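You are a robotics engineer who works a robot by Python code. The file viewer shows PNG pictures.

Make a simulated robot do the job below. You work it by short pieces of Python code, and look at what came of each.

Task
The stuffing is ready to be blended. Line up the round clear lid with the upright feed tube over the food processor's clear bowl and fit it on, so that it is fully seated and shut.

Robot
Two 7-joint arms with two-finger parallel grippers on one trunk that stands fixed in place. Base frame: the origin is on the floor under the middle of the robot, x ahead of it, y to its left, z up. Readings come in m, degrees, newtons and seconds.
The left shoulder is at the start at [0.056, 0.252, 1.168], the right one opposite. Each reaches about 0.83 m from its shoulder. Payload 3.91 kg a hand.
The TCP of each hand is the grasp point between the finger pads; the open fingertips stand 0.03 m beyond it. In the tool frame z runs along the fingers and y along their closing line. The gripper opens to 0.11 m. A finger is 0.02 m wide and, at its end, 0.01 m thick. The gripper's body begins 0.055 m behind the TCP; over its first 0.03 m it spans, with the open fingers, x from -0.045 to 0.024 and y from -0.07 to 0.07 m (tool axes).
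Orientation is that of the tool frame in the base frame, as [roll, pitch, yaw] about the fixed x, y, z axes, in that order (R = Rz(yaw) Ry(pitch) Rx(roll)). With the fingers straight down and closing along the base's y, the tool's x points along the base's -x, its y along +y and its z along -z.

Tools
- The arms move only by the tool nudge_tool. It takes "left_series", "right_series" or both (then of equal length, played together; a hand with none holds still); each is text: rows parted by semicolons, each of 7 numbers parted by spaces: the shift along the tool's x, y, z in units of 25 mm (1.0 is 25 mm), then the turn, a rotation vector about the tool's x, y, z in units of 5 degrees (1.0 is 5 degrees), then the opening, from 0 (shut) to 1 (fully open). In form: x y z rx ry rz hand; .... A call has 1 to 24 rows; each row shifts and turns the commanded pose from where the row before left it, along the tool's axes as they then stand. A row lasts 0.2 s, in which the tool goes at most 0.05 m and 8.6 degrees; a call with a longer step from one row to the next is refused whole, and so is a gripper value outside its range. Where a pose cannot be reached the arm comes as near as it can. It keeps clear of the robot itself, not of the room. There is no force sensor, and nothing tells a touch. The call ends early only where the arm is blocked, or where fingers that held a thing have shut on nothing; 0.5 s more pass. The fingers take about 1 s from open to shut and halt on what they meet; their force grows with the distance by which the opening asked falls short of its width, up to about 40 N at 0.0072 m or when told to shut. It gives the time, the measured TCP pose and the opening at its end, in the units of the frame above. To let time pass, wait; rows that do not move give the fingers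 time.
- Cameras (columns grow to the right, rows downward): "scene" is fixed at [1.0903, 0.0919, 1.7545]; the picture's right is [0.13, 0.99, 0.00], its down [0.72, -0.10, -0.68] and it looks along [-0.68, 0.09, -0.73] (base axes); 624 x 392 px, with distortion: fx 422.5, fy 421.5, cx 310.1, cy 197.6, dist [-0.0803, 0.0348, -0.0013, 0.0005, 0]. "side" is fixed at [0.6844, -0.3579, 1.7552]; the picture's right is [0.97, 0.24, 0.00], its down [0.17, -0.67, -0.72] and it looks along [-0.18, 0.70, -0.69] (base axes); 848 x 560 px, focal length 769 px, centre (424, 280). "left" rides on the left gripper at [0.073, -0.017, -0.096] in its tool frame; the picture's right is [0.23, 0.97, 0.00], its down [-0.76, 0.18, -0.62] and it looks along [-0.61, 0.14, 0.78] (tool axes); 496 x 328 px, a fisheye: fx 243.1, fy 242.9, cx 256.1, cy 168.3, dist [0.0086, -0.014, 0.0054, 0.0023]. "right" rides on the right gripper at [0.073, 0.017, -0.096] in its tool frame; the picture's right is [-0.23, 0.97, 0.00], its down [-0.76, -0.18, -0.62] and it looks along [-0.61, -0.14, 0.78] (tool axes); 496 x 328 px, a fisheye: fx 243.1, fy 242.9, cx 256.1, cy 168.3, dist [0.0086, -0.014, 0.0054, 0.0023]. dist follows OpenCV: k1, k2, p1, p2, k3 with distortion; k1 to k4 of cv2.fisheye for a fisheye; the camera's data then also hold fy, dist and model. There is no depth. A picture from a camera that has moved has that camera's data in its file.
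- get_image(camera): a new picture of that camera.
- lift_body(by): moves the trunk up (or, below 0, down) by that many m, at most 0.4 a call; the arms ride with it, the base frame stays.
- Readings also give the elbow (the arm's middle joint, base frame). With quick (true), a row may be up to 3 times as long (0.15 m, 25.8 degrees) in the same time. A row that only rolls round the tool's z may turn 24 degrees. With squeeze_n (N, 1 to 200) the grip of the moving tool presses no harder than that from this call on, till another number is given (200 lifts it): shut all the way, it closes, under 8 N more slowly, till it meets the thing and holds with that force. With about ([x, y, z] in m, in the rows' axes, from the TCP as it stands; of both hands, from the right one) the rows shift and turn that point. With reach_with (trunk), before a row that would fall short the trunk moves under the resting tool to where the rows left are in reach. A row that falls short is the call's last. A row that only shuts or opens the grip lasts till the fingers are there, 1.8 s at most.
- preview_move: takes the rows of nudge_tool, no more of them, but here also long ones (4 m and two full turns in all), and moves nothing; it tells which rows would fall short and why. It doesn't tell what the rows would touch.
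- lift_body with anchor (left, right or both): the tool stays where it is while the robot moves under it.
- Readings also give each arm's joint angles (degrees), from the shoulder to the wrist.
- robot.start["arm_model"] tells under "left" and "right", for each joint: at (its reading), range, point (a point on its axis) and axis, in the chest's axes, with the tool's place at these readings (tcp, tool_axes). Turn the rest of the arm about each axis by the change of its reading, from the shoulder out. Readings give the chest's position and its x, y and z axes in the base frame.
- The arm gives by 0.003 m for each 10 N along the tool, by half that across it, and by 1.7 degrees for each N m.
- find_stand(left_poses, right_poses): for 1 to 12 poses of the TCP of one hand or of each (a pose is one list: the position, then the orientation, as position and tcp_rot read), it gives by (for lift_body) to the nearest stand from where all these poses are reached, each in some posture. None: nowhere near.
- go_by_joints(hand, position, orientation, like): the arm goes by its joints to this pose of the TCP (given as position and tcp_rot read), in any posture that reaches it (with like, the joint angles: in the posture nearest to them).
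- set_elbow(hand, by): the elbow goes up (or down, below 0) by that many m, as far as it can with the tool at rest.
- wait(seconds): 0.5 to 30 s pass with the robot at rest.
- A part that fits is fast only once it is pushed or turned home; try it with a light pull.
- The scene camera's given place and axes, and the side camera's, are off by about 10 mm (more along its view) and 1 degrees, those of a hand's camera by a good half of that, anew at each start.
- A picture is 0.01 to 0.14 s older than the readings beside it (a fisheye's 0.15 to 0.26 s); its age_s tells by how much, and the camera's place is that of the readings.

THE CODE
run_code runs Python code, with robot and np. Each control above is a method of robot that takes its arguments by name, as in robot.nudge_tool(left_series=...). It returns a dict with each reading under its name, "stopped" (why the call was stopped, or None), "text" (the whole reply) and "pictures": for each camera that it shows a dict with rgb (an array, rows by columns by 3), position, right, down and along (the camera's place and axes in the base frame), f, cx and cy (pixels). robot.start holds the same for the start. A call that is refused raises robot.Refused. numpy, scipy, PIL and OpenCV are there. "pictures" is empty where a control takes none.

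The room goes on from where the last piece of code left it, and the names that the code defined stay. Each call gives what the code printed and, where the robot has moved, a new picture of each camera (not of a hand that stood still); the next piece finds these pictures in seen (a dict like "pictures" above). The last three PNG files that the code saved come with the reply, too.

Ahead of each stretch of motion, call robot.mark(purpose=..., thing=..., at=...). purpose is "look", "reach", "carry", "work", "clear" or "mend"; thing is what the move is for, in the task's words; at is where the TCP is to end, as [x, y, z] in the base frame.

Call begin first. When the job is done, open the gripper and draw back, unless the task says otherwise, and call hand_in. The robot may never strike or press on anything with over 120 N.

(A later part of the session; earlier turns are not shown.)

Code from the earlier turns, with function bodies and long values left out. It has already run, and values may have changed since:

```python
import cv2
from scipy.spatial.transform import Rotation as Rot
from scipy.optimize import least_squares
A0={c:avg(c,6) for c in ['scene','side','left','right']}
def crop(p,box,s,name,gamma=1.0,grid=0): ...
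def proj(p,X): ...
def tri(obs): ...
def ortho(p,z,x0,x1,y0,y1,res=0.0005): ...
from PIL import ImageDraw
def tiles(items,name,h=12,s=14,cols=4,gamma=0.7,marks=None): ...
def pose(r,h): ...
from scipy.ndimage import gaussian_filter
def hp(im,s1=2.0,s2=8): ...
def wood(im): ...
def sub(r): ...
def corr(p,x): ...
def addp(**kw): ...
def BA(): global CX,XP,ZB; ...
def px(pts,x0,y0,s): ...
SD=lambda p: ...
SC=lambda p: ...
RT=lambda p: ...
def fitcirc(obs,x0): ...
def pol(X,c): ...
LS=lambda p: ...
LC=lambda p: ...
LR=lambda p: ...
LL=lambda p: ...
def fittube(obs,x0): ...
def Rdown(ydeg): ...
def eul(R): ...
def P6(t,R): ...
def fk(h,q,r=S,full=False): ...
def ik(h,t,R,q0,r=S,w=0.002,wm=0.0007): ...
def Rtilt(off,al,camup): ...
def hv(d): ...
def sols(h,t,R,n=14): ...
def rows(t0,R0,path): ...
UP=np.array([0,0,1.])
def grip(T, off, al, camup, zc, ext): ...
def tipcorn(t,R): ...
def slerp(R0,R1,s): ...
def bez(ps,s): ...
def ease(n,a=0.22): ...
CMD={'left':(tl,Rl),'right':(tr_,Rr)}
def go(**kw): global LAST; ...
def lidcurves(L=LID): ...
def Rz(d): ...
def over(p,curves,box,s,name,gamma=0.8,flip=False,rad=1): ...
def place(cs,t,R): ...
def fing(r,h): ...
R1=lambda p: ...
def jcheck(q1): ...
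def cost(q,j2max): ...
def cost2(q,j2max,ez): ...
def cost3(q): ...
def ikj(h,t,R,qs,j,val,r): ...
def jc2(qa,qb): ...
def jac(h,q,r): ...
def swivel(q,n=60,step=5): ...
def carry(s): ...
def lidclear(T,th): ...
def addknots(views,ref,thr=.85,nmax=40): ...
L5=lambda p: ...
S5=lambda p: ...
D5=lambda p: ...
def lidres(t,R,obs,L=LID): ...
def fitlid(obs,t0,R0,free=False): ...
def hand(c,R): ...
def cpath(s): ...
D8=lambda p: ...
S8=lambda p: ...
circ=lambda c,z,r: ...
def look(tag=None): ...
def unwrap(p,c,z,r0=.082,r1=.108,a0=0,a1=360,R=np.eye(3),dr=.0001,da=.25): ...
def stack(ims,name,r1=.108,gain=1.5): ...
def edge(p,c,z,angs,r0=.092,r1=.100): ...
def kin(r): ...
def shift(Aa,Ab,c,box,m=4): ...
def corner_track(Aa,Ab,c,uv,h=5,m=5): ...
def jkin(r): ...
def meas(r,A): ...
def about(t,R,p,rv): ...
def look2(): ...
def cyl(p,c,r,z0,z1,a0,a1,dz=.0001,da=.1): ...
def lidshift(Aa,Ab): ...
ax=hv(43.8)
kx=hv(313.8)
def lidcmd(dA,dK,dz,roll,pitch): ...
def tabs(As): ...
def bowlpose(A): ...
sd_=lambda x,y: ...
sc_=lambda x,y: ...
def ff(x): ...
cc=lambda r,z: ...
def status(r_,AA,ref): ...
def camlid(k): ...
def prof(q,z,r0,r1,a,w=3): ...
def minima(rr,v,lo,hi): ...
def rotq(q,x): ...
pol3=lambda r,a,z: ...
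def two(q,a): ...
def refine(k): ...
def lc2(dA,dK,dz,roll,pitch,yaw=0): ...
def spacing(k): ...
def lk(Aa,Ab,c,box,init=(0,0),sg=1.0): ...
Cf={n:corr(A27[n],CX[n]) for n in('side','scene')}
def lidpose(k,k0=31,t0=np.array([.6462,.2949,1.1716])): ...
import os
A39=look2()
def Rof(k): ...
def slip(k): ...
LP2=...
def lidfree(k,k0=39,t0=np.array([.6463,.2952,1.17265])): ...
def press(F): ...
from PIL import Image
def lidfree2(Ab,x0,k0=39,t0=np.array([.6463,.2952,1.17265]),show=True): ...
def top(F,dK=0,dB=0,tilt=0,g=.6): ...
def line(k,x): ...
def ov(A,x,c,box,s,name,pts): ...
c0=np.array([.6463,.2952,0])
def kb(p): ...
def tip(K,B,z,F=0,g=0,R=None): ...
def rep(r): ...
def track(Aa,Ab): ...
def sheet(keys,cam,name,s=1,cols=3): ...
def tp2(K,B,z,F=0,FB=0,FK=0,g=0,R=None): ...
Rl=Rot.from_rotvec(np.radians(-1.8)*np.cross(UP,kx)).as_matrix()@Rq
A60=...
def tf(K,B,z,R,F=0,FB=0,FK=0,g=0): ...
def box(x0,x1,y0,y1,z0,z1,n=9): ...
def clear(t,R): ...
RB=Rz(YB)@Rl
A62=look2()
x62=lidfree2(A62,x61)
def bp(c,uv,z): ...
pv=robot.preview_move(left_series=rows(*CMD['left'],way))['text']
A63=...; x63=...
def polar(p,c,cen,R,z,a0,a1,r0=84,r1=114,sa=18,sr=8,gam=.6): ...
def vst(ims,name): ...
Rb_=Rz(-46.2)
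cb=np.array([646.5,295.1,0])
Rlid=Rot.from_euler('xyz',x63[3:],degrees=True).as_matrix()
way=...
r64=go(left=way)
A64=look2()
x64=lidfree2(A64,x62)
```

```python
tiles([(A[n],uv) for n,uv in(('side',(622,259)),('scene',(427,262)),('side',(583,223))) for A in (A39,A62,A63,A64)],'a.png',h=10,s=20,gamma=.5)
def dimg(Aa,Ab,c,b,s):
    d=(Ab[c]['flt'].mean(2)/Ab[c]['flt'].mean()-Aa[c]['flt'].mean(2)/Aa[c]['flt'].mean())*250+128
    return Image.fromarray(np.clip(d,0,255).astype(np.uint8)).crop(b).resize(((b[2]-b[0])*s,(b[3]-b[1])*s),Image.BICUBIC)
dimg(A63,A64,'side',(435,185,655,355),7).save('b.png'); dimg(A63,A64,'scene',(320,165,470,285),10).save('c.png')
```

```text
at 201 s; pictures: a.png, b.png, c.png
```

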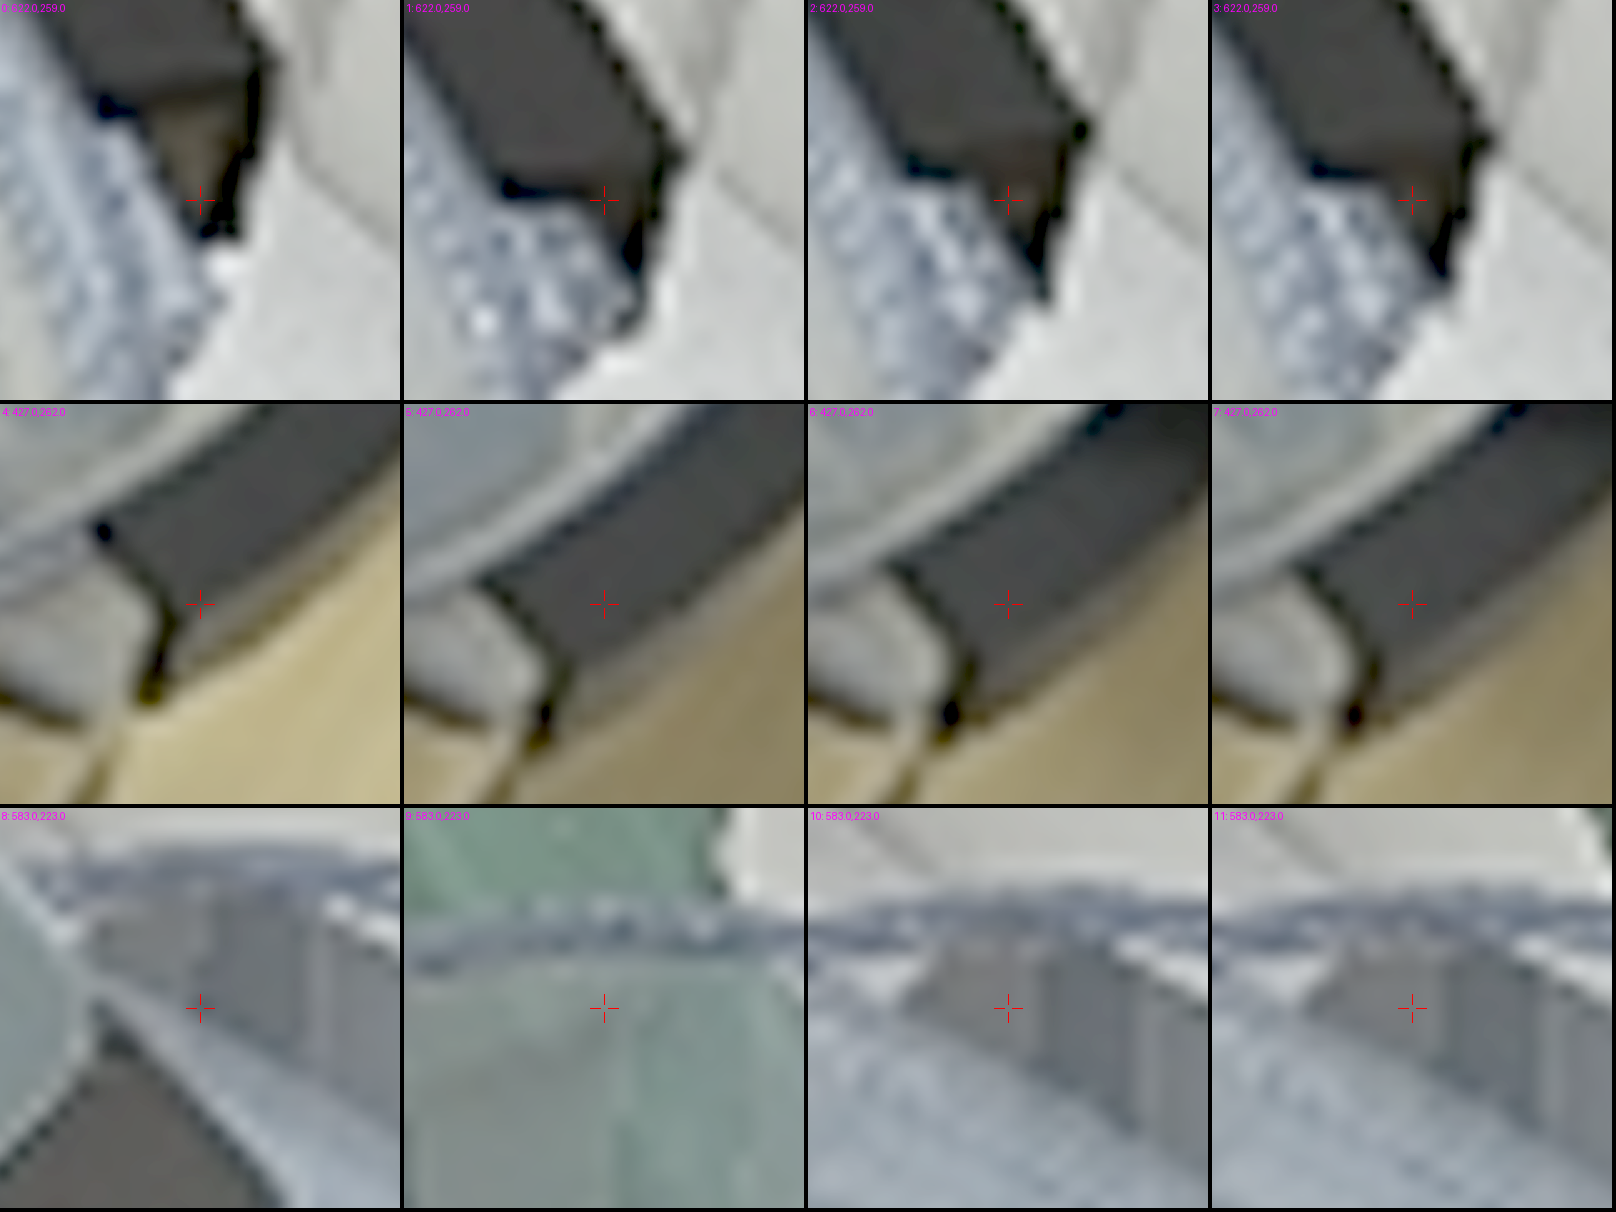

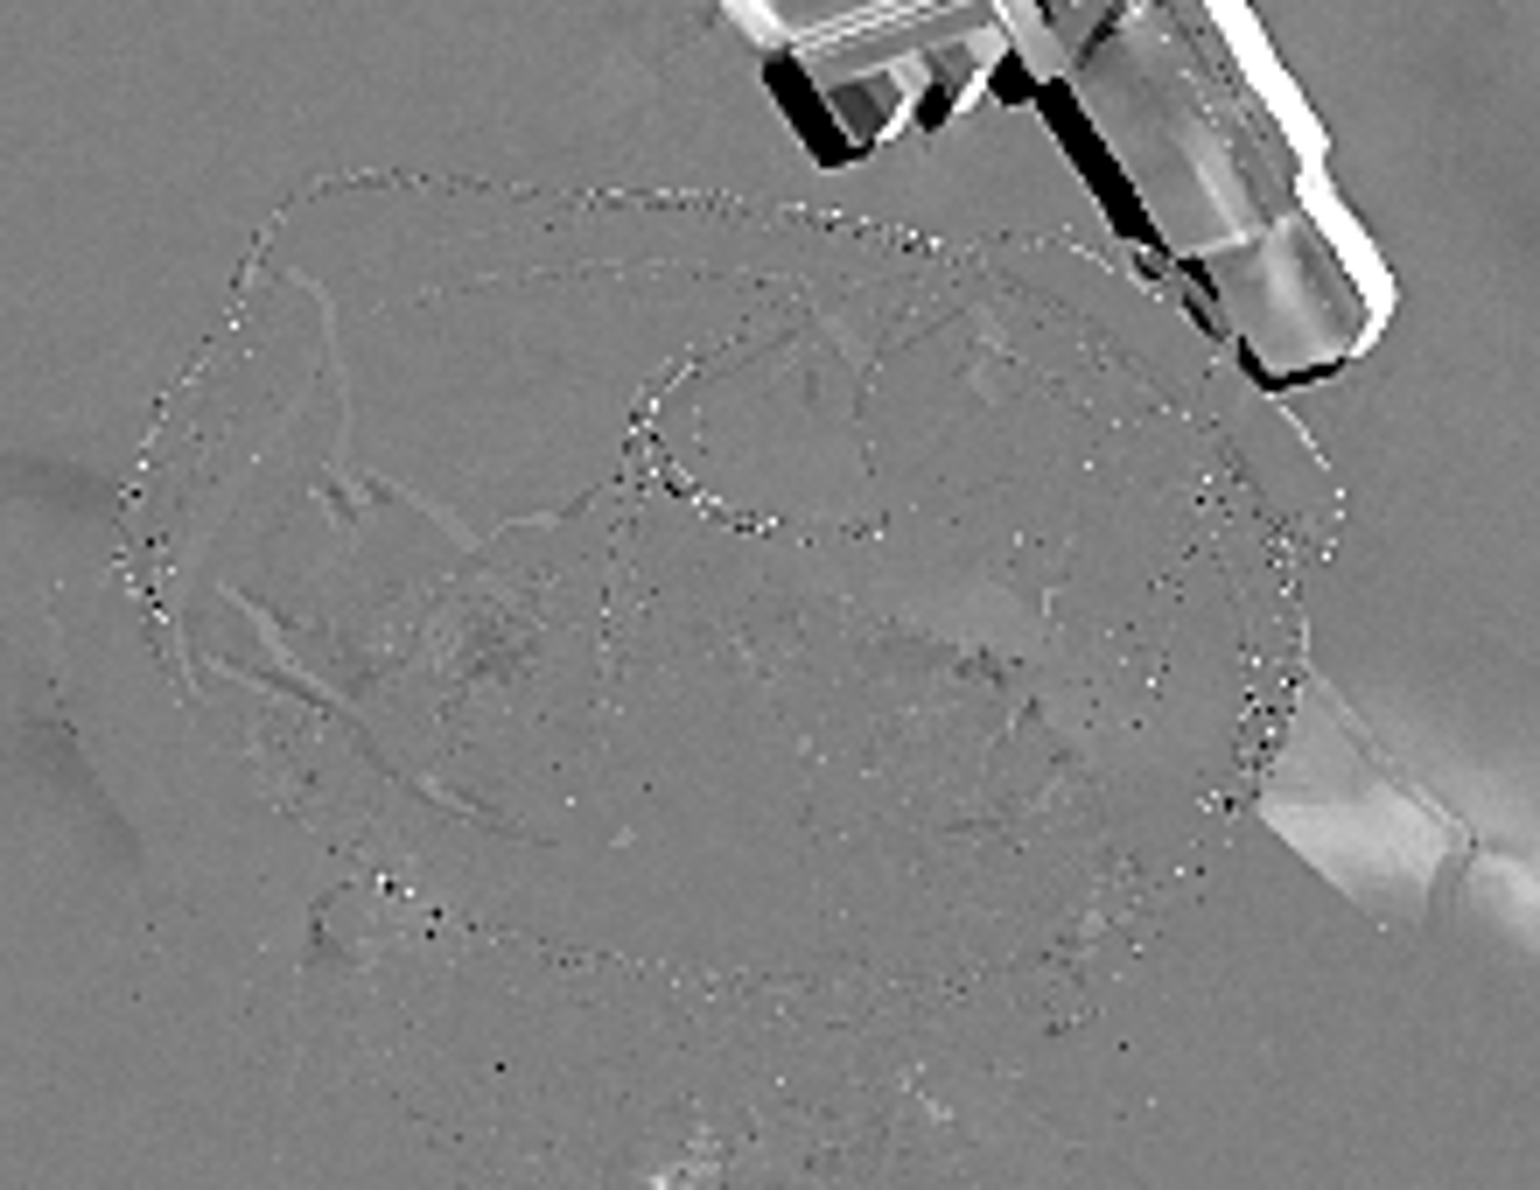

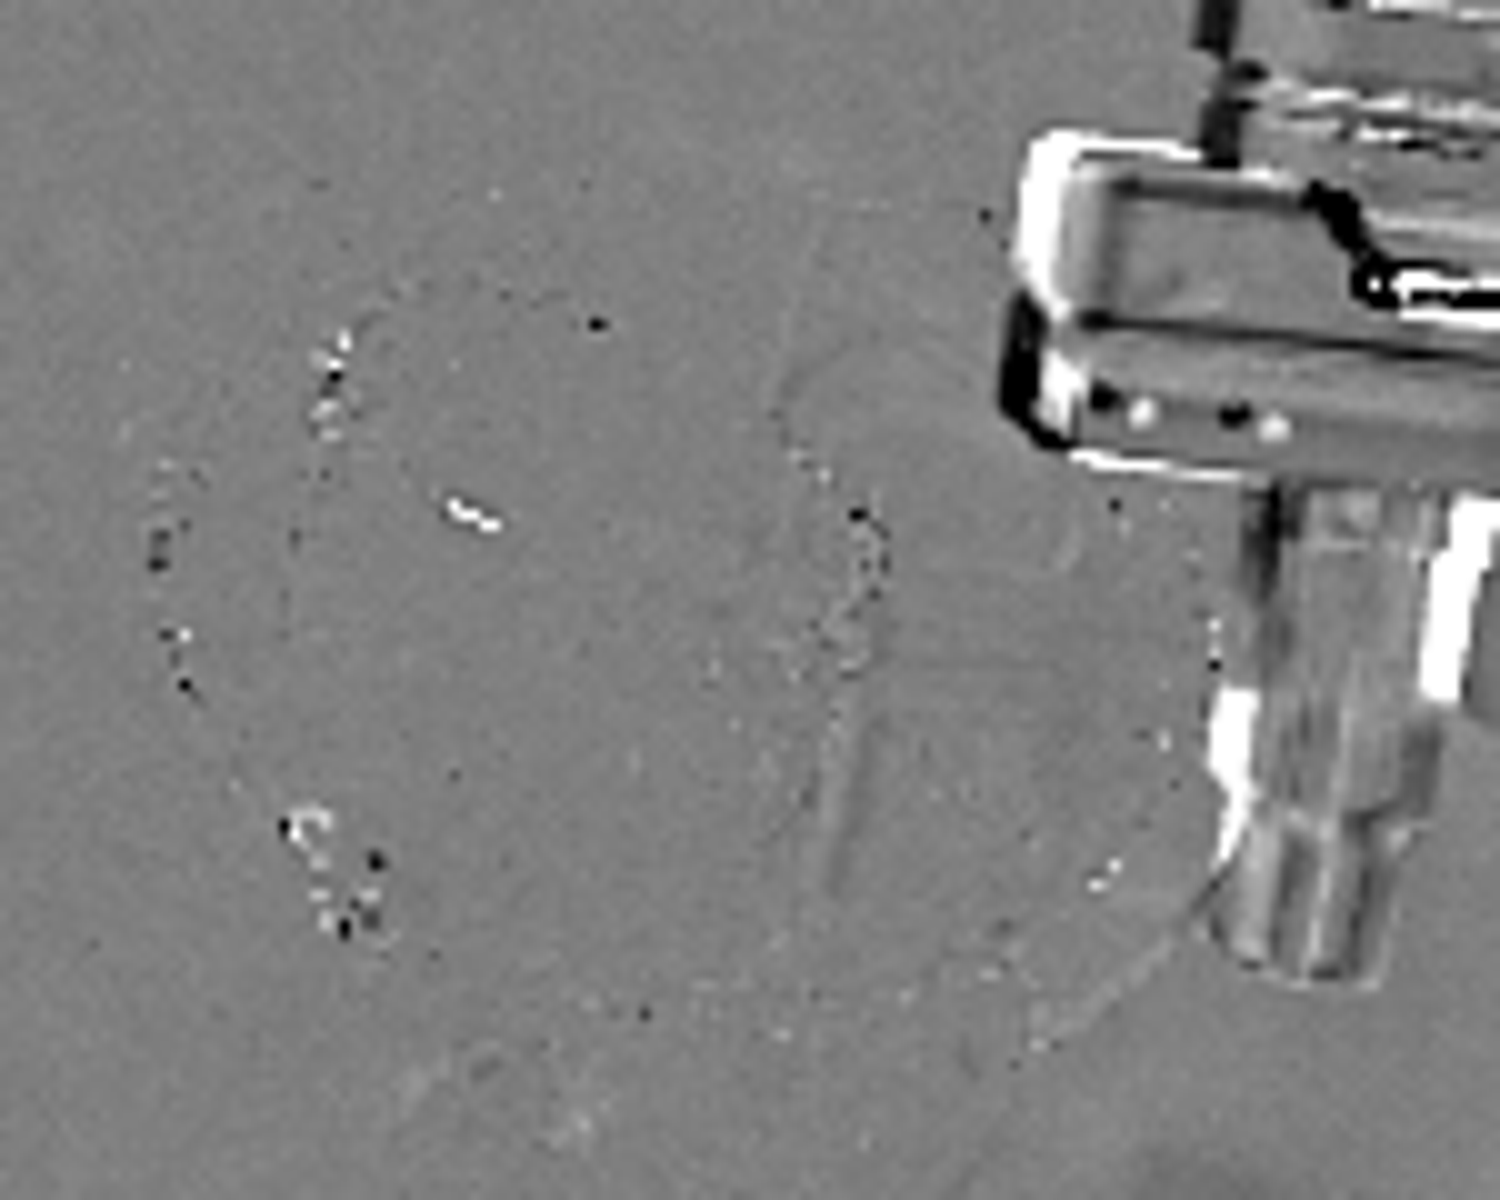

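```python
def clear2(t,R,g):
    w=g*55
    Bd=np.r_[box(-45,24,-70,70,-85,-55),box(-48,48,-60,60,-200,-85),box(50,95,-40,5,-118,-75),box(-12,12,w,w+14,-55,15,5),box(-10,10,w,w+10,15,30,4),box(-12,12,-w-14,-w,-55,15,5),box(-10,10,-w-10,-w,15,30,4)]
    p=(t+Bd@R.T-c0)*1000; K,B,z=p@kx,p@ax,p[:,2]
    dx=np.maximum(abs(K-45)-11,0); dy=np.maximum(abs(B-1.5)-33,0); dh=np.hypot(dx,dy)-15; dz=z-1241
    a=np.where((dh<0)&(dz<0),np.maximum(dh,dz),np.hypot(np.maximum(dh,0),np.maximum(dz,0))).min()
    b=np.maximum(np.hypot(K,B)-108,z-1171).min()
    return round(float(a),1),round(float(b),1)
RG=Rz(.2)@Rot.from_rotvec(np.radians(-.2)*np.cross(UP,kx)).as_matrix()@Rl
def W(K,B,z): return c0+(kx*K+ax*B+UP*z)/1000
tG=W(43.8,-7.5,1218.5)
s0=tf(0,123,1161,RB); k0=kb(s0[0]); print(k0)
way=[s0,tf(0,124,1173,RB,g=.03)]
P_=np.array([kb(way[-1][0]),[-8,118,1290],[44,60,1320],[43.8,8,1275]]); n=12
for i in range(1,n+1):
    s=i/n; p=(1-s)**3*P_[0]+3*s*(1-s)**2*P_[1]+3*s*s*(1-s)*P_[2]+s**3*P_[3]; u=min(1,s*1.12); u=.5*u+.5*(3*u*u-2*u**3)
    way.append((W(*p),slerp(RB,RG,u),min(.66,.03+s)))
way+=[(W(43.8,0,1259),RG,.66),(W(43.8,-4.5,1243),RG,.66),(W(43.8,-6.5,1230),RG,.64),(W(43.8,-7.5,1222),RG,.6),(tG,RG,.56)]
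cl=[clear2(*w) for w in way]; print(cl)
pv=robot.preview_move(left_series=rows(*CMD['left'],way))['text']; print(pv)
if 'every row' in pv and min(c[0] for c in cl)>2:
    robot.mark(purpose='reach',thing='round clear lid with the upright feed tube',at=[float(v) for v in tG])
    r65=go(left=way); print(kb(pose(r65,'left')[0]))
    A65=look2(); x65=lidfree2(A65,x63); line(65,x65); track(A63,A65)
    crop(A65['left'],(60,0,420,240),4,'c.png',.8)
```

```text
[  -9.9  117.2 1190.4]
[(13.7, 0.2), (20.8, 5.8), (29.9, 22.6), (34.8, 40.9), (35.7, 56.6), (32.2, 69.7), (30.7, 80.1), (32.1, 87.9), (31.8, 92.9), (30.2, 95.1), (27.2, 94.4), (22.5, 90.7), (16.5, 84.1), (10.2, 74.4), (8.9, 58.4), (8.8, 42.4), (7.7, 29.4), (5.5, 21.4), (3.3, 17.9)]
every row is in reach
time: 204.9
left_position: [0.6718, 0.2582, 1.2197]
left_tcp_rot: [179.9, -39.6, 44.5]
left_gripper_width: 0.0613
left_joint angles: [148.6, 20.1, -118.4, 65.8, -94.0, 85.9, 83.1]
left_elbow: [0.325, 0.3423, 1.3399]
right_position: [0.5148, -0.1303, 1.1924]
right_tcp_rot: [179.9, 55.2, -64.9]
right_gripper_width: 0.1084
right_joint angles: [109.7, 34.0, -58.3, 75.8, 132.2, -96.0, -60.2]
right_elbow: [0.3449, -0.4197, 1.1608]
left joints allow a turn about the tool's z of: [250.0, -90.0]
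trunk travel left (down, up): [-0.429, 0.086]
chest position: [0.0382, 0.0007, 1.1764]
chest axes: [[0.9162, 0.0, -0.4008], [0.0, 1.0, 0.0], [0.4008, 0.0, 0.9162]]
left err mm [ 0.5973 -0.1958  1.2   ] deg [-0.0562  0.2332 -0.0312]
right err mm [0.6412 0.1214 0.4521] deg [0.157  0.1365 0.182 ]
[  44.4   -7.2 1219.7]
z 1170.7 dB 0.6 dK 0.23 rpy [ -1.14   0.43 -46.29] rms 1.64 | down toward K 0.43 toward B 1.14
[ 0.01 -0.   -0.07 -0.04 -0.25 -0.05  0.12  0.11  0.06 -0.16  1.66 -2.16  0.07 -0.08 -0.11  0.01  0.03 -0.11 -8.12  1.   -0.01 -0.05  0.01  0.16 -0.   -0.
  0.  ]
65 C,A,B,K,S [-2.  -0.1 -3.8 -2.6 -1.3] bottom dB 0.32 dK 0.13 yaw -46.3 | bowl dB -0.22 dK -0.12 yaw -0.26
tabA key end [0.04 0.06]; tabA scene [-2.13  2.19]; flangeA [-0.22  0.52]; tabB key [ 0.01 -0.03]; tabB spout [2.69 0.77]; spout [-0.63  0.46]; spout side [ 0.59 -7.52]; prong [ 0.04 -0.11]; handle [-0.21  0.47];
at 205 s; pictures: scene, left, side, a.png, b.png, c.png
```

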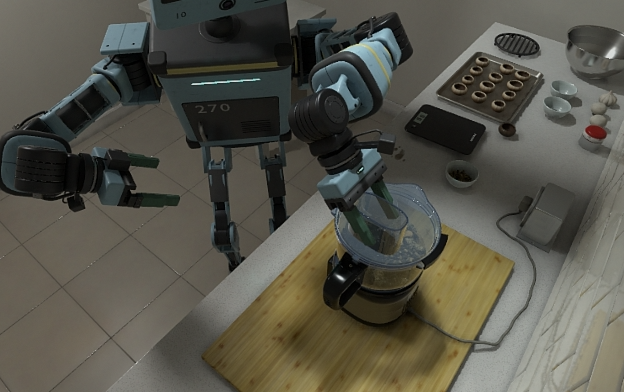

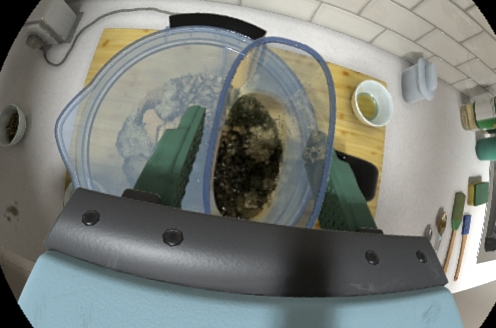

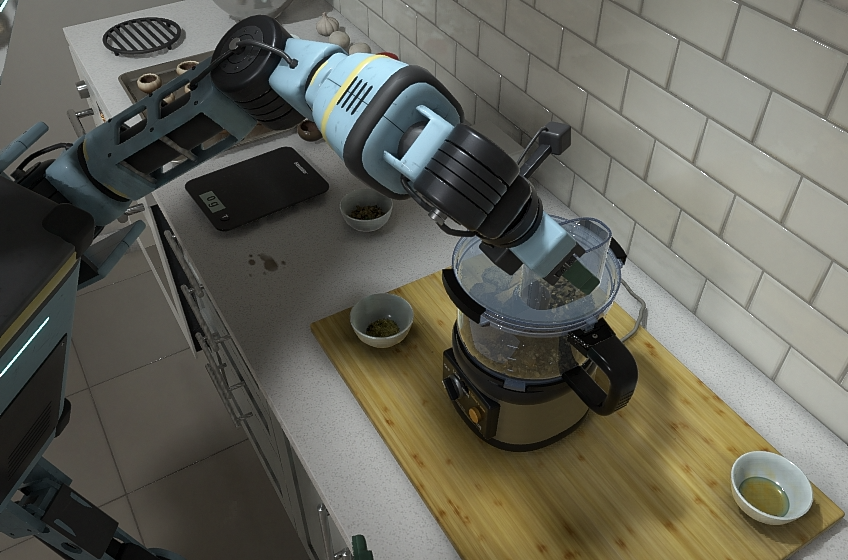

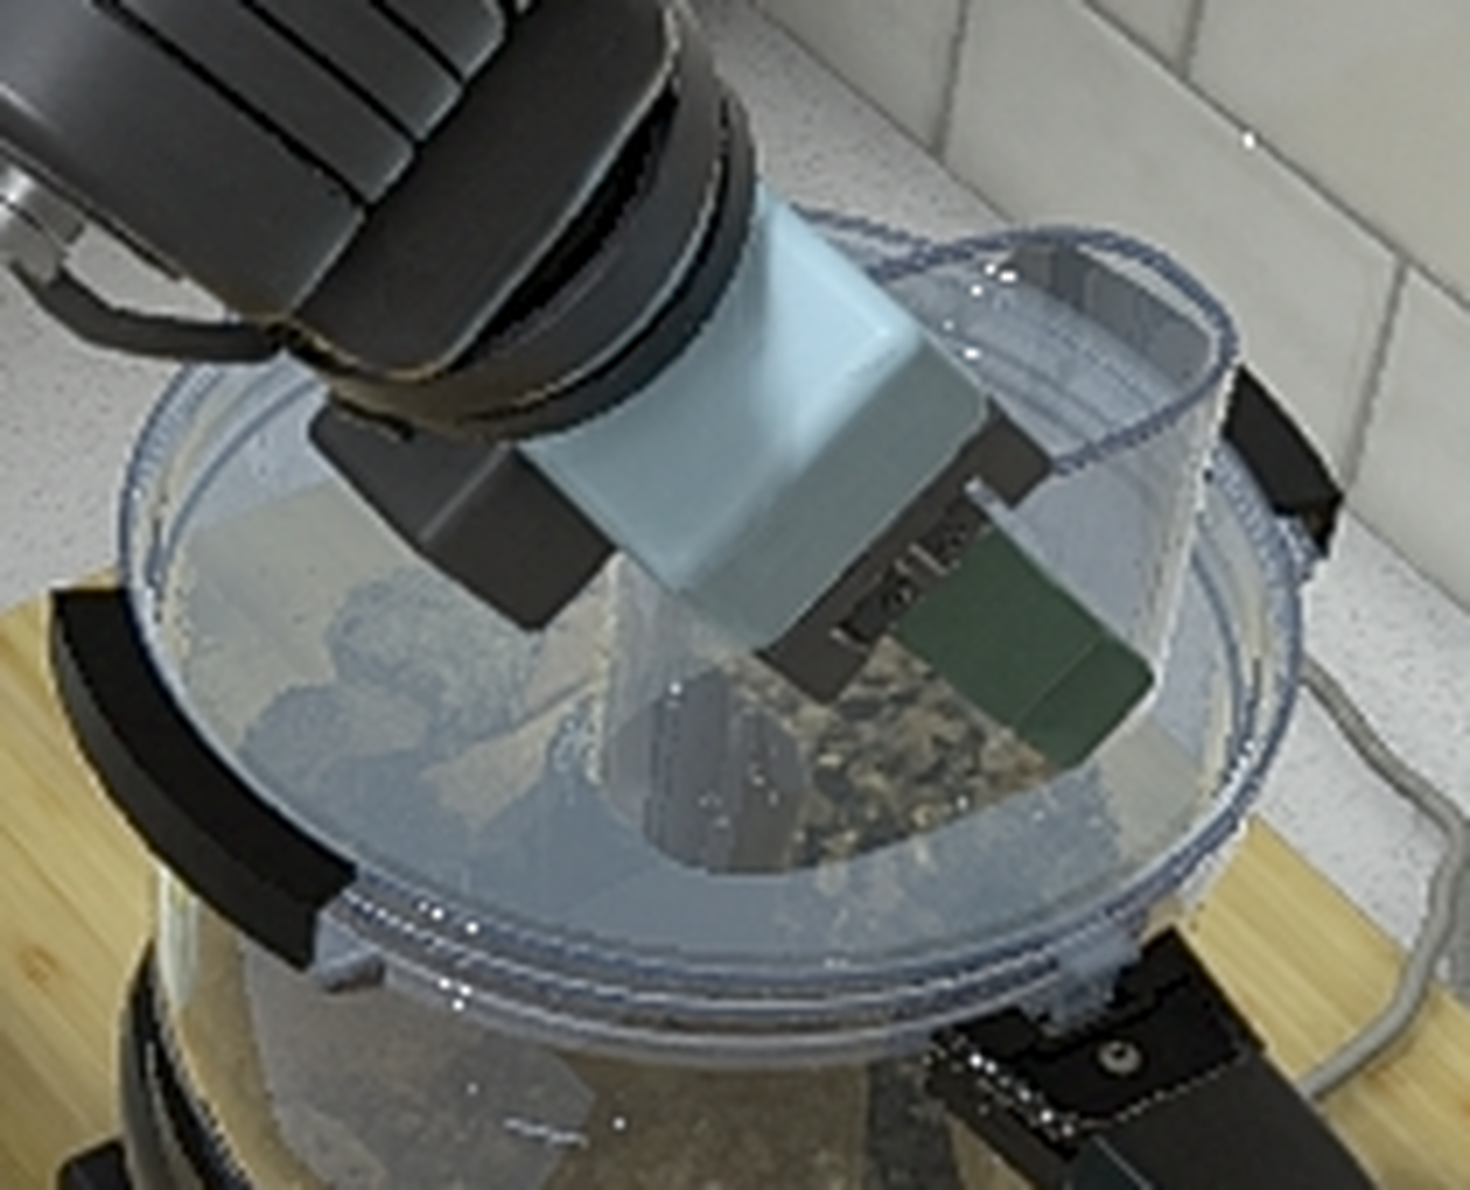

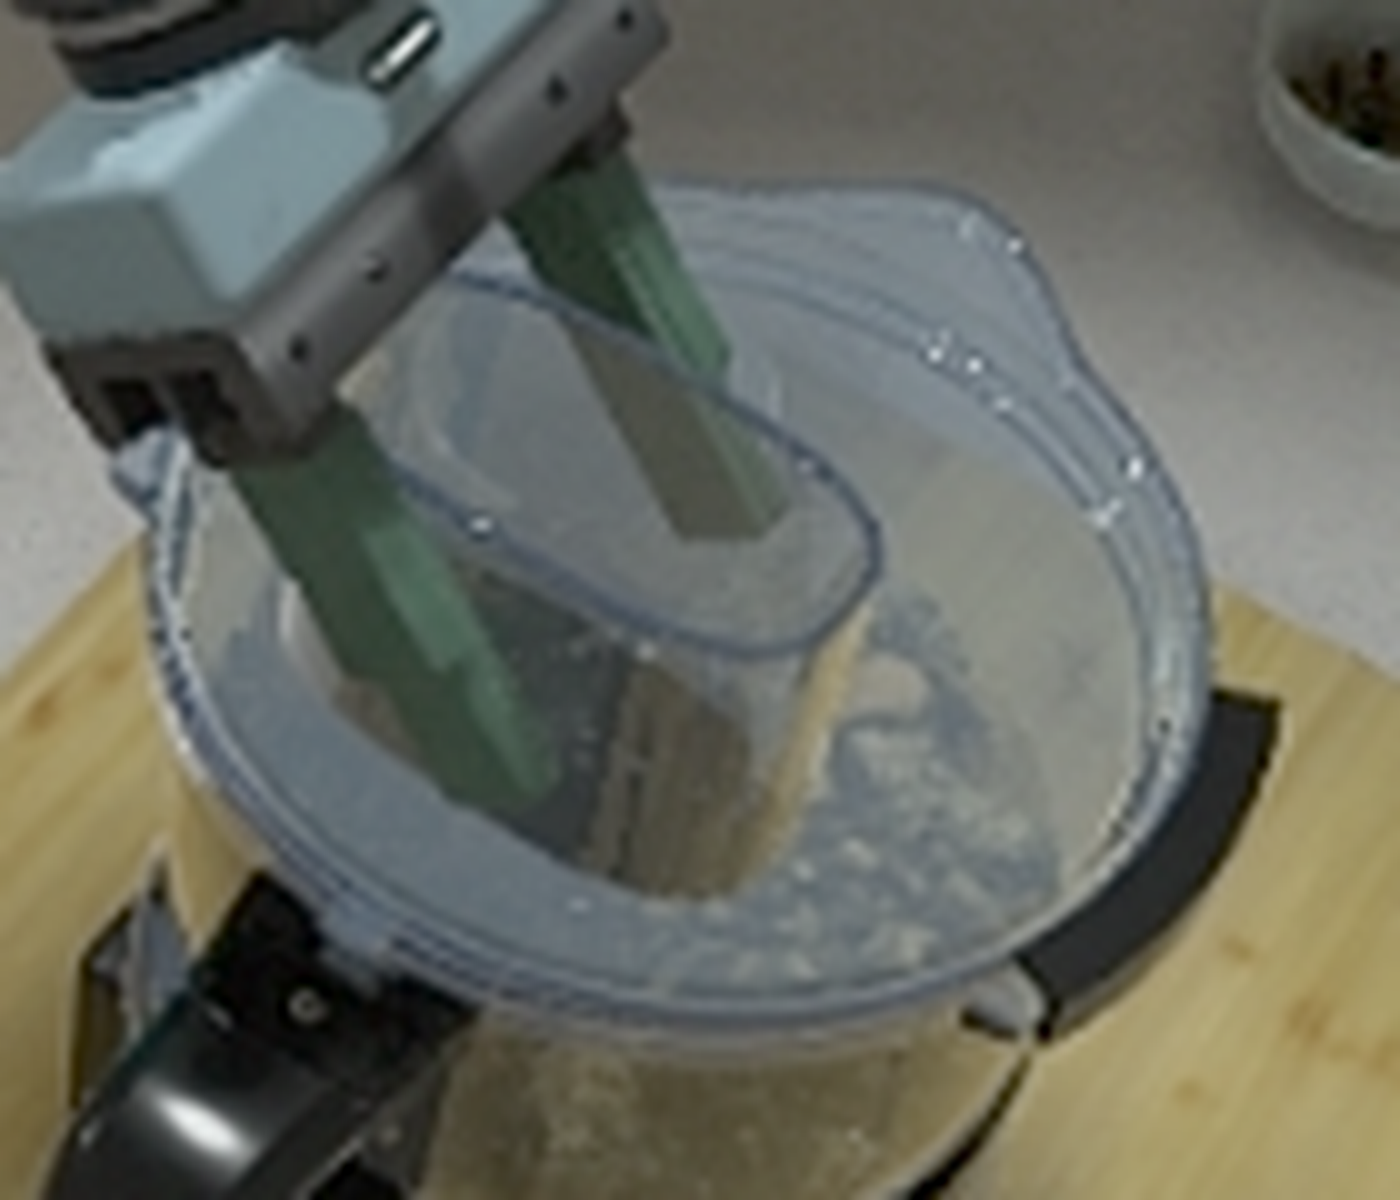

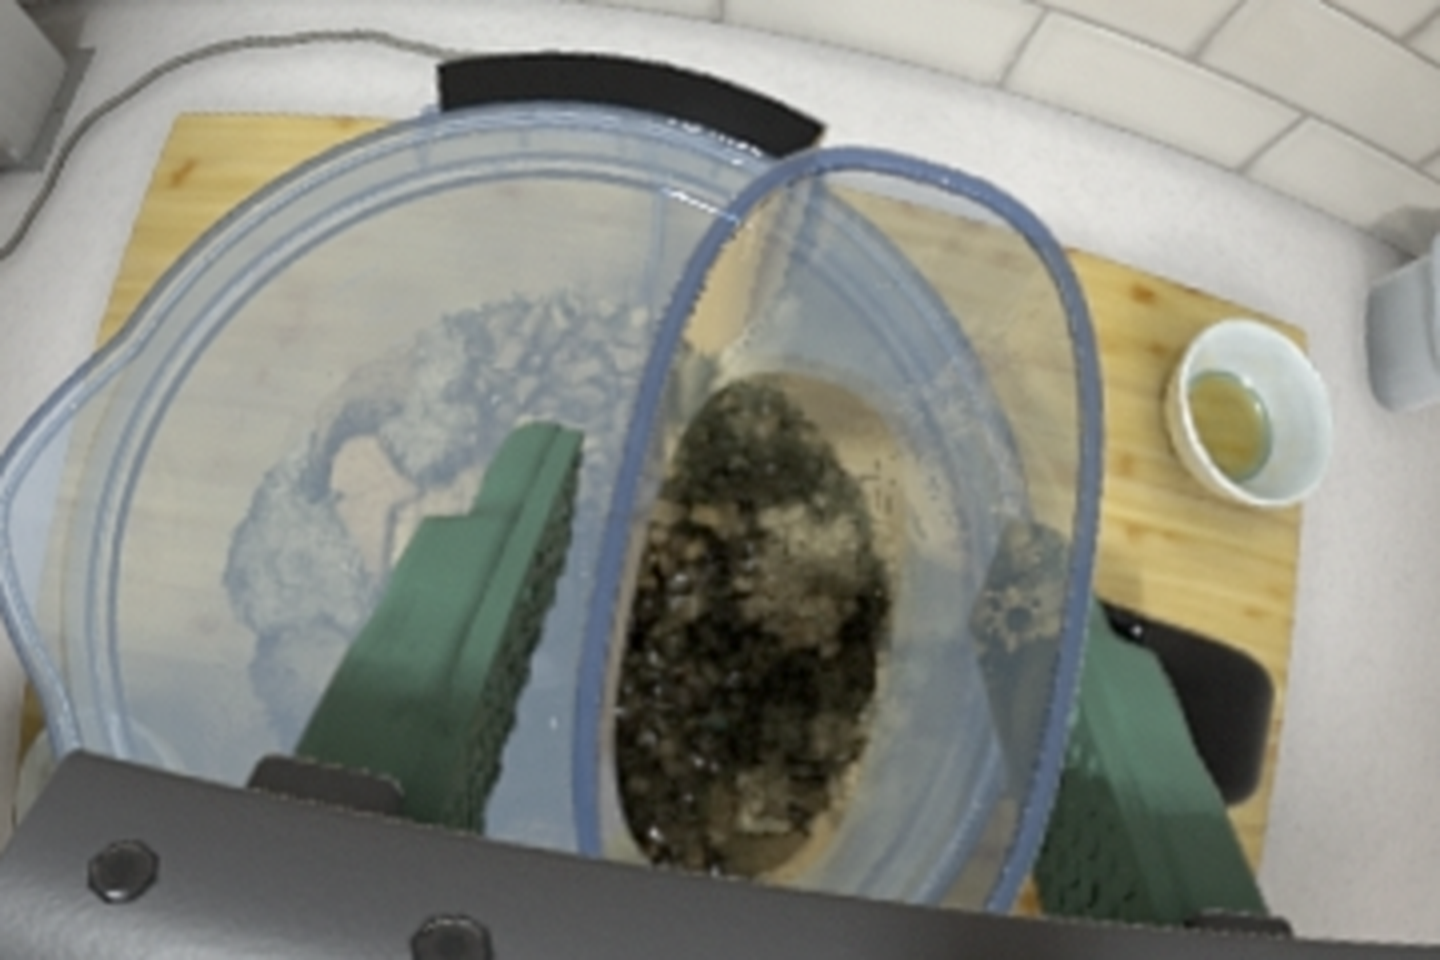

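```python
robot.mark(purpose='work',thing='round clear lid with the upright feed tube',at=[float(v) for v in tG])
r66=go(left=[(tG,RG,g) for g in(.52,.48,.44,.38,0)])
A66=look2(); x66=lidfree2(A66,x65); line(66,x66); track(A65,A66)
tabs([A39,A65,A66]); os.remove('b.png')
```

```text
time: 206.8
left_position: [0.6732, 0.2571, 1.2195]
left_tcp_rot: [179.7, -39.8, 44.7]
left_gripper_width: 0.0518
left_joint angles: [148.5, 20.0, -118.3, 65.4, -94.0, 85.9, 83.0]
left_elbow: [0.326, 0.3409, 1.3389]
right_position: [0.515, -0.1306, 1.1922]
right_tcp_rot: [179.8, 55.2, -64.9]
right_gripper_width: 0.1084
right_joint angles: [109.7, 34.0, -58.3, 75.8, 132.2, -96.0, -60.3]
right_elbow: [0.3449, -0.4197, 1.1608]
left joints allow a turn about the tool's z of: [250.0, -90.0]
trunk travel left (down, up): [-0.429, 0.086]
chest position: [0.0384, 0.0004, 1.1764]
chest axes: [[0.9161, 0.0001, -0.4009], [0.0, 1.0, 0.0003], [0.4009, -0.0003, 0.9161]]
left err mm [ 1.9973 -1.2958  1.    ] deg [-0.0255 -0.0173  0.041 ]
right err mm [ 0.8412 -0.1786  0.2521] deg [0.1327 0.1883 0.264 ]
z 1170.77 dB 0.51 dK 0.1 rpy [ -1.23   0.14 -46.23] rms 1.15 | down toward K 0.14 toward B 1.23
[ 0.01 -0.   -0.   -0.03 -0.23  0.    0.15  0.16  0.09 -0.18 -0.32 -0.6   0.06 -0.11 -0.07  0.06 -0.15 -0.27 -5.75  1.76 -0.02 -0.09 -0.03  0.19 -0.   -0.
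  0.  ]
66 C,A,B,K,S [-1.9  0.2 -3.9 -2.1 -1.7] bottom dB 0.21 dK 0.07 yaw -46.2 | bowl dB -0.32 dK -0.13 yaw -0.26
tabA key end [-0.04 -0.21]; tabA scene [-0.52  0.21]; flangeA [-0.06 -0.07]; tabB key [ 0.06 -0.12]; tabB spout [ 0.03 -0.02]; spout [-0.16  0.14]; spout side [1.31 0.45]; prong [ 0.03 -0.44]; handle [-0.04 -0.02];
at 207 s; pictures: scene, left, side, a.png, c.png
```

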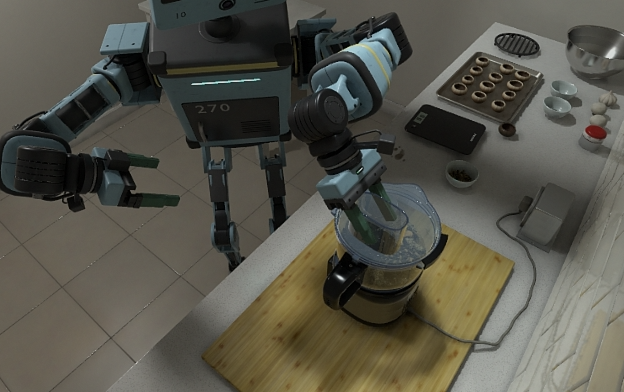

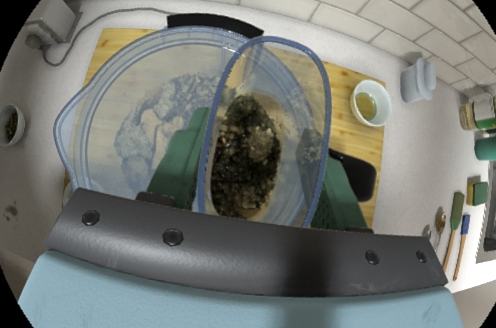

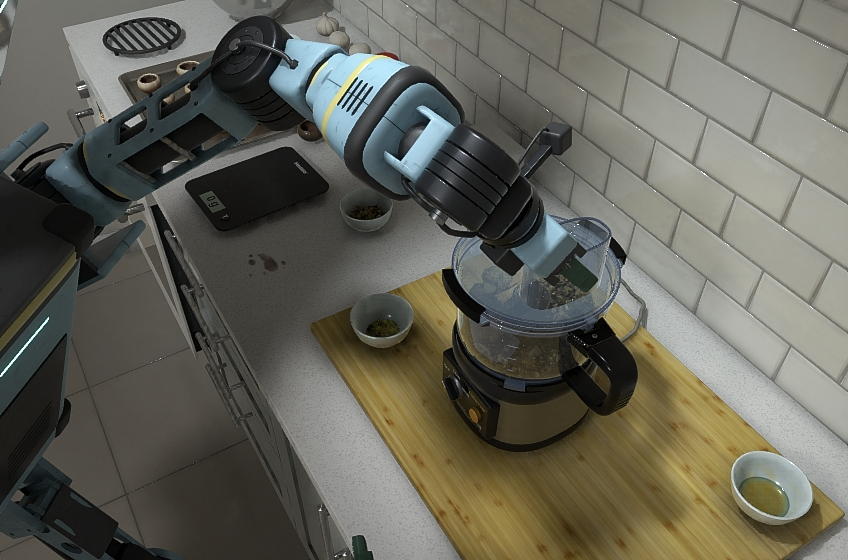

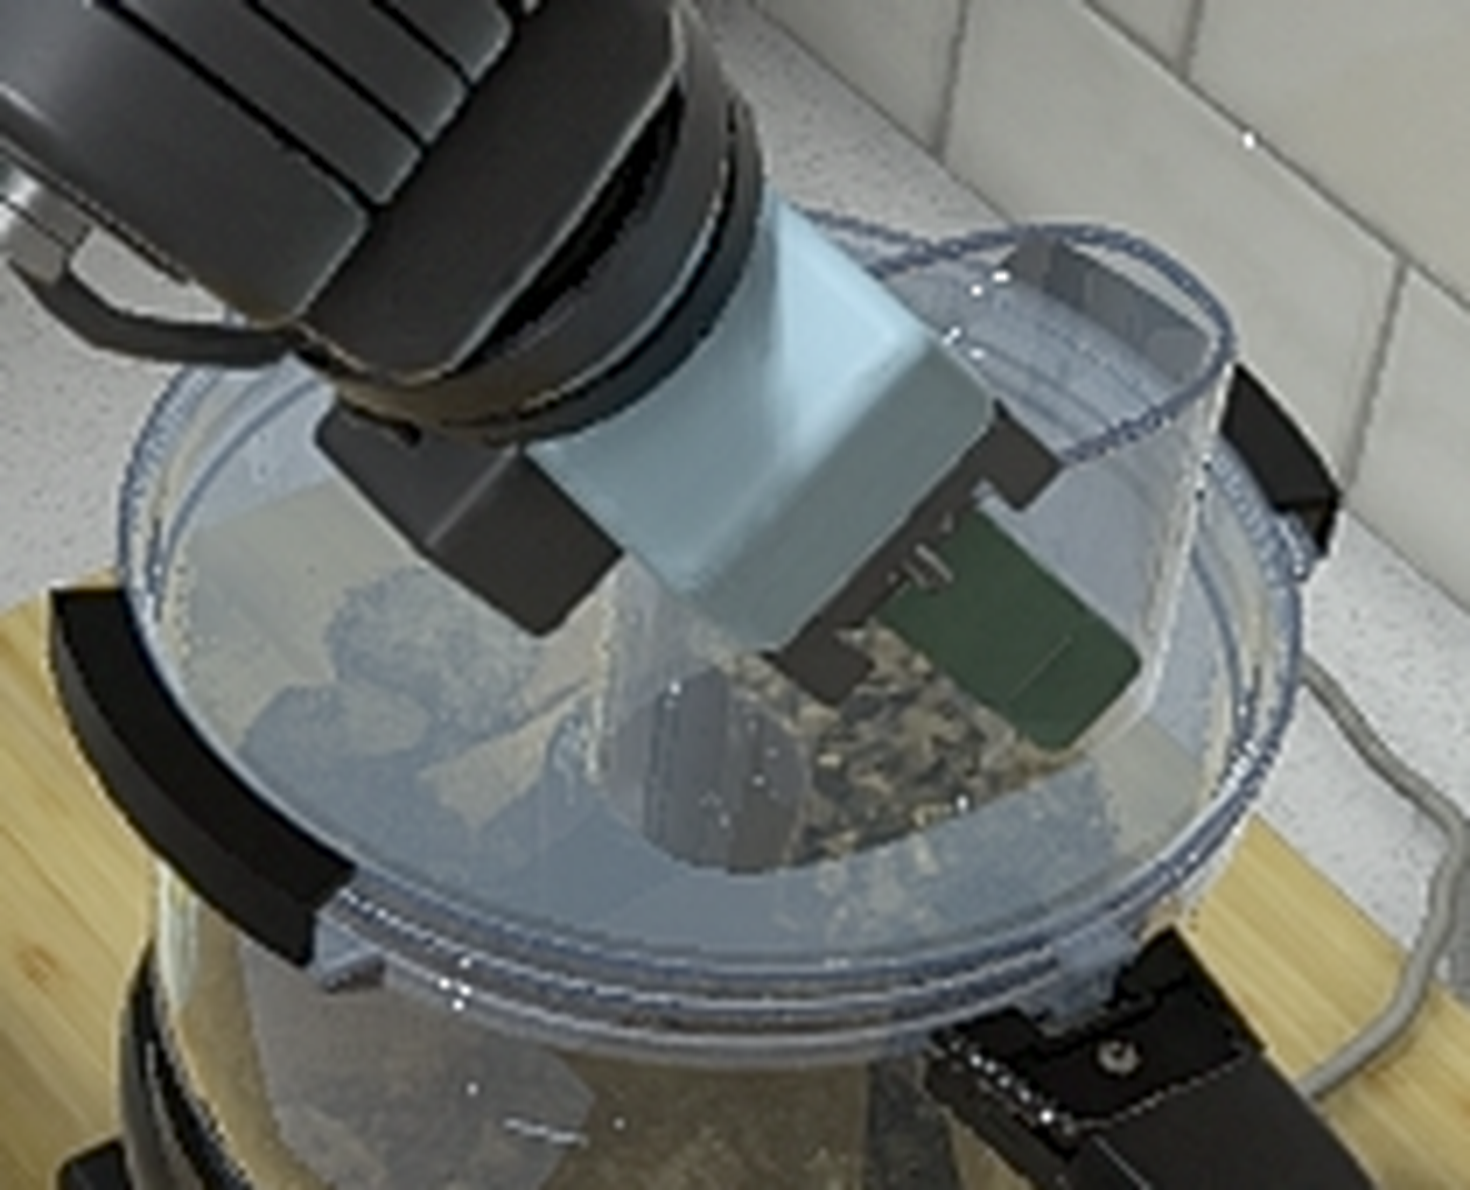

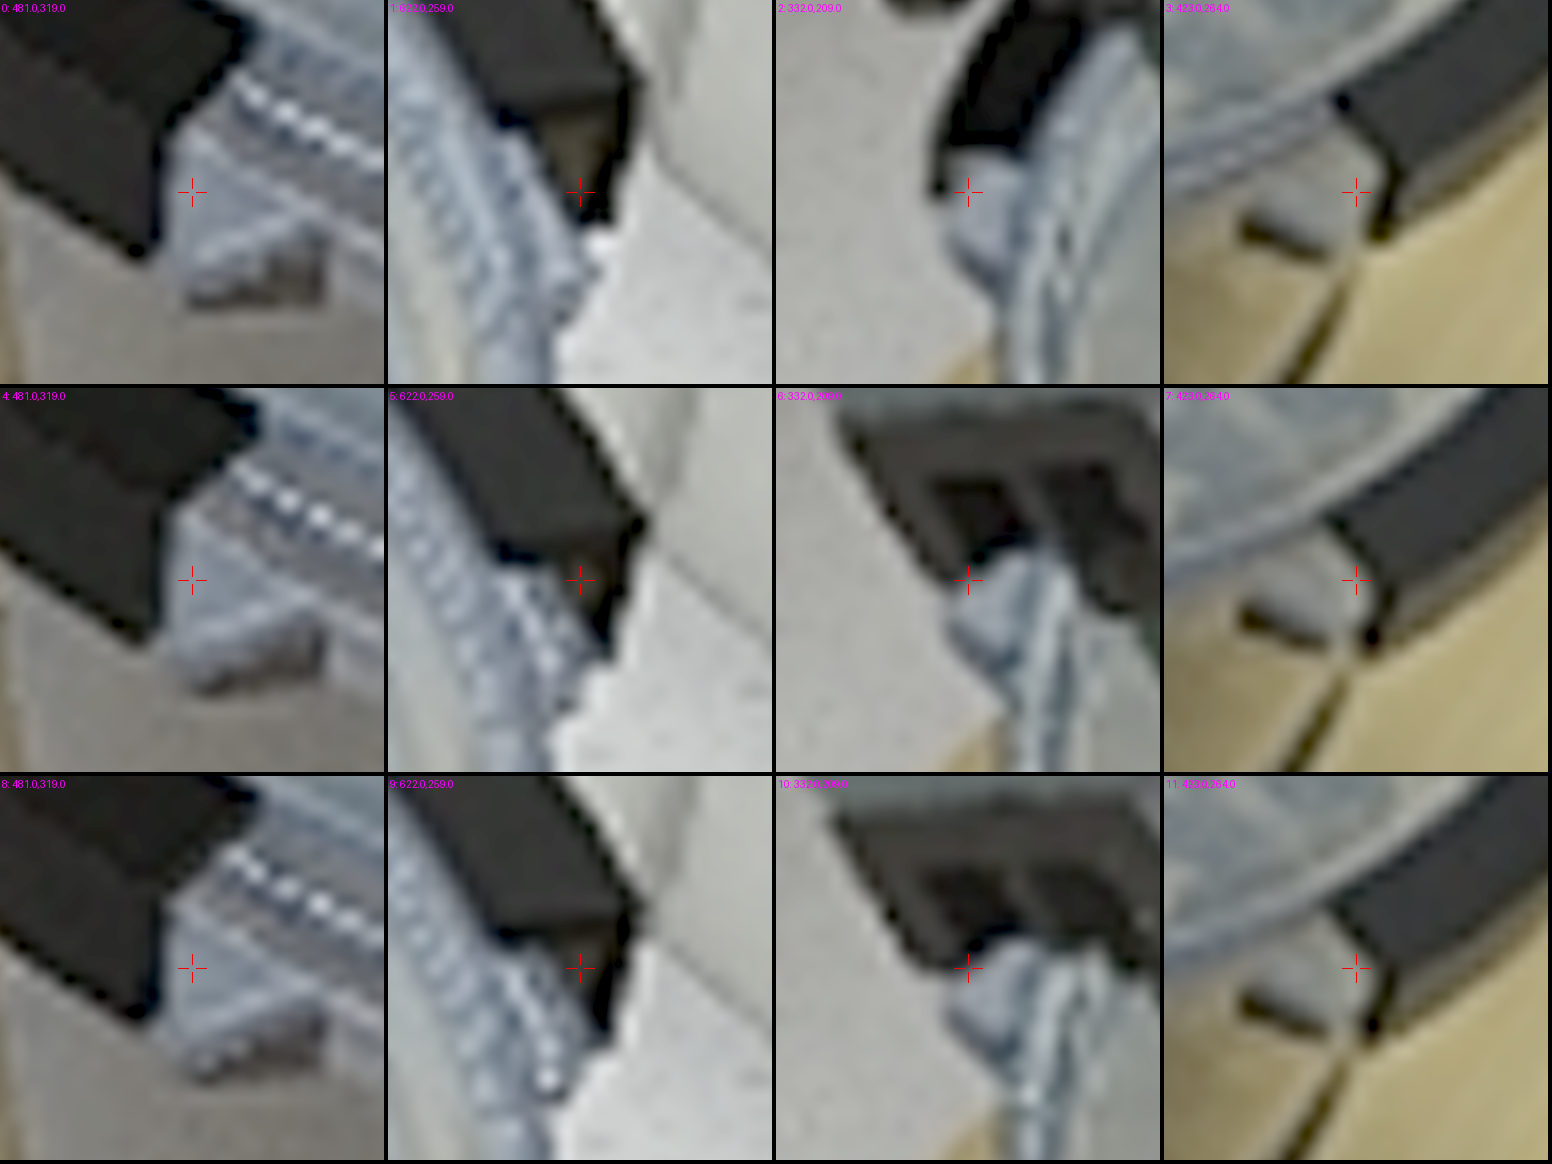

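```python
LP3=[p for i,p in enumerate(LP2) if i not in(5,9)]+[('side',np.array([.102,0,-.003]),5)]
def lidrel(Ab,x0,Aa=None,xa=None):
    Aa=A66 if Aa is None else Aa; xa=x66 if xa is None else xa
    Ra=Rot.from_euler('xyz',xa[3:],degrees=True).as_matrix(); t0=xa[:3]/1000; x=np.array(x0,float)
    for it in range(3):
        ob=[]; Rb=Rot.from_euler('xyz',x[3:],degrees=True).as_matrix(); t=x[:3]/1000
        for c,X,h_ in LP3:
            uv=proj(Cf[c],t0+Ra@X)[0]; u,v=np.round(uv).astype(int); ini=proj(Cf[c],t+Rb@X)[0]-uv; bx=(u-h_,v-h_,u+h_+1,v+h_+1)
            g=np.array(np.gradient(gaussian_filter(Aa[c]['flt'].mean(2),1)[bx[1]:bx[3],bx[0]:bx[2]]))[::-1].reshape(2,-1); w,V=np.linalg.eigh(g@g.T); W_=(V*np.sqrt(w/w.max())).T
            ob.append((c,X,uv+lk(Aa,Ab,c,bx,ini+.01),W_))
        s=least_squares(lambda x:np.concatenate([W_@(proj(Cf[c],x[:3]/1000+Rot.from_euler('xyz',x[3:],degrees=True).apply(X))[0]-uv) for c,X,uv,W_ in ob]),x,loss='soft_l1',f_scale=.12); x=s.x
    print('rms',round(np.std(s.fun),2),'rpy',np.round(x[3:],2)); return x
piv=W(0,0,1158)
def G(dK,dB,dz,rollA=0,pitchK=0,yaw=0,g=0):
    t,R=about(tG,RG,piv,np.cross(UP,-ax)*rollA+np.cross(UP,kx)*pitchK+UP*yaw); return (t+(kx*dK+ax*dB+UP*dz)/1000,R,g)
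r67=go(left=[G(0,0,.8,.1),G(0,-.1,1.8,.25),G(0,-.3,2.5,.35)])
A67=look2(); x67=lidrel(A67,x66+[0,0,1.5,0,0,0]); line(66,x66); line(67,x67); track(A66,A67)
tabs([A39,A66,A67]); os.remove('b.png'); os.remove('a.png')
```

```text
time: 207.7
left_position: [0.6718, 0.2572, 1.2207]
left_tcp_rot: [179.4, -39.9, 44.9]
left_gripper_width: 0.0518
left_joint angles: [148.7, 20.3, -118.3, 66.1, -94.1, 85.8, 83.5]
left_elbow: [0.3267, 0.3413, 1.3404]
right_position: [0.5139, -0.1296, 1.1917]
right_tcp_rot: [179.8, 55.2, -65.0]
right_gripper_width: 0.1084
right_joint angles: [109.7, 34.0, -58.3, 75.8, 132.2, -96.0, -60.2]
right_elbow: [0.3449, -0.4197, 1.1608]
left joints allow a turn about the tool's z of: [250.0, -90.0]
trunk travel left (down, up): [-0.429, 0.086]
chest position: [0.0383, -0.0, 1.1761]
chest axes: [[0.9159, 0.0001, -0.4014], [0.0, 1.0, 0.0002], [0.4014, -0.0002, 0.9159]]
left err mm [ 1.0805 -0.7325 -0.2531] deg [-0.3609  0.002   0.048 ]
right err mm [-0.2588  0.8214 -0.2479] deg [0.1329 0.1882 0.164 ]
rms 0.09 rpy [ -1.23  -0.09 -46.23]
66 C,A,B,K,S [-1.9  0.2 -3.9 -2.1 -1.7] bottom dB 0.21 dK 0.07 yaw -46.2 | bowl dB -0.32 dK -0.13 yaw -0.26
67 C,A,B,K,S [-1.8  0.2 -3.8 -1.6 -1.9] bottom dB 0.08 dK -0.07 yaw -46.2 | bowl dB -0.13 dK -0.25 yaw -0.38
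tabA key end [-0.21 -0.17]; tabA scene [ 0.14 -0.28]; flangeA [-0.15 -0.04]; tabB key [-0.05 -0.1 ]; tabB spout [-0.04 -0.12]; spout [-0.38 -0.12]; spout side [-1.7  -0.91]; prong [-0.13 -0.43]; handle [-0.08 -0.05];
at 208 s; pictures: scene, side, c.png
```

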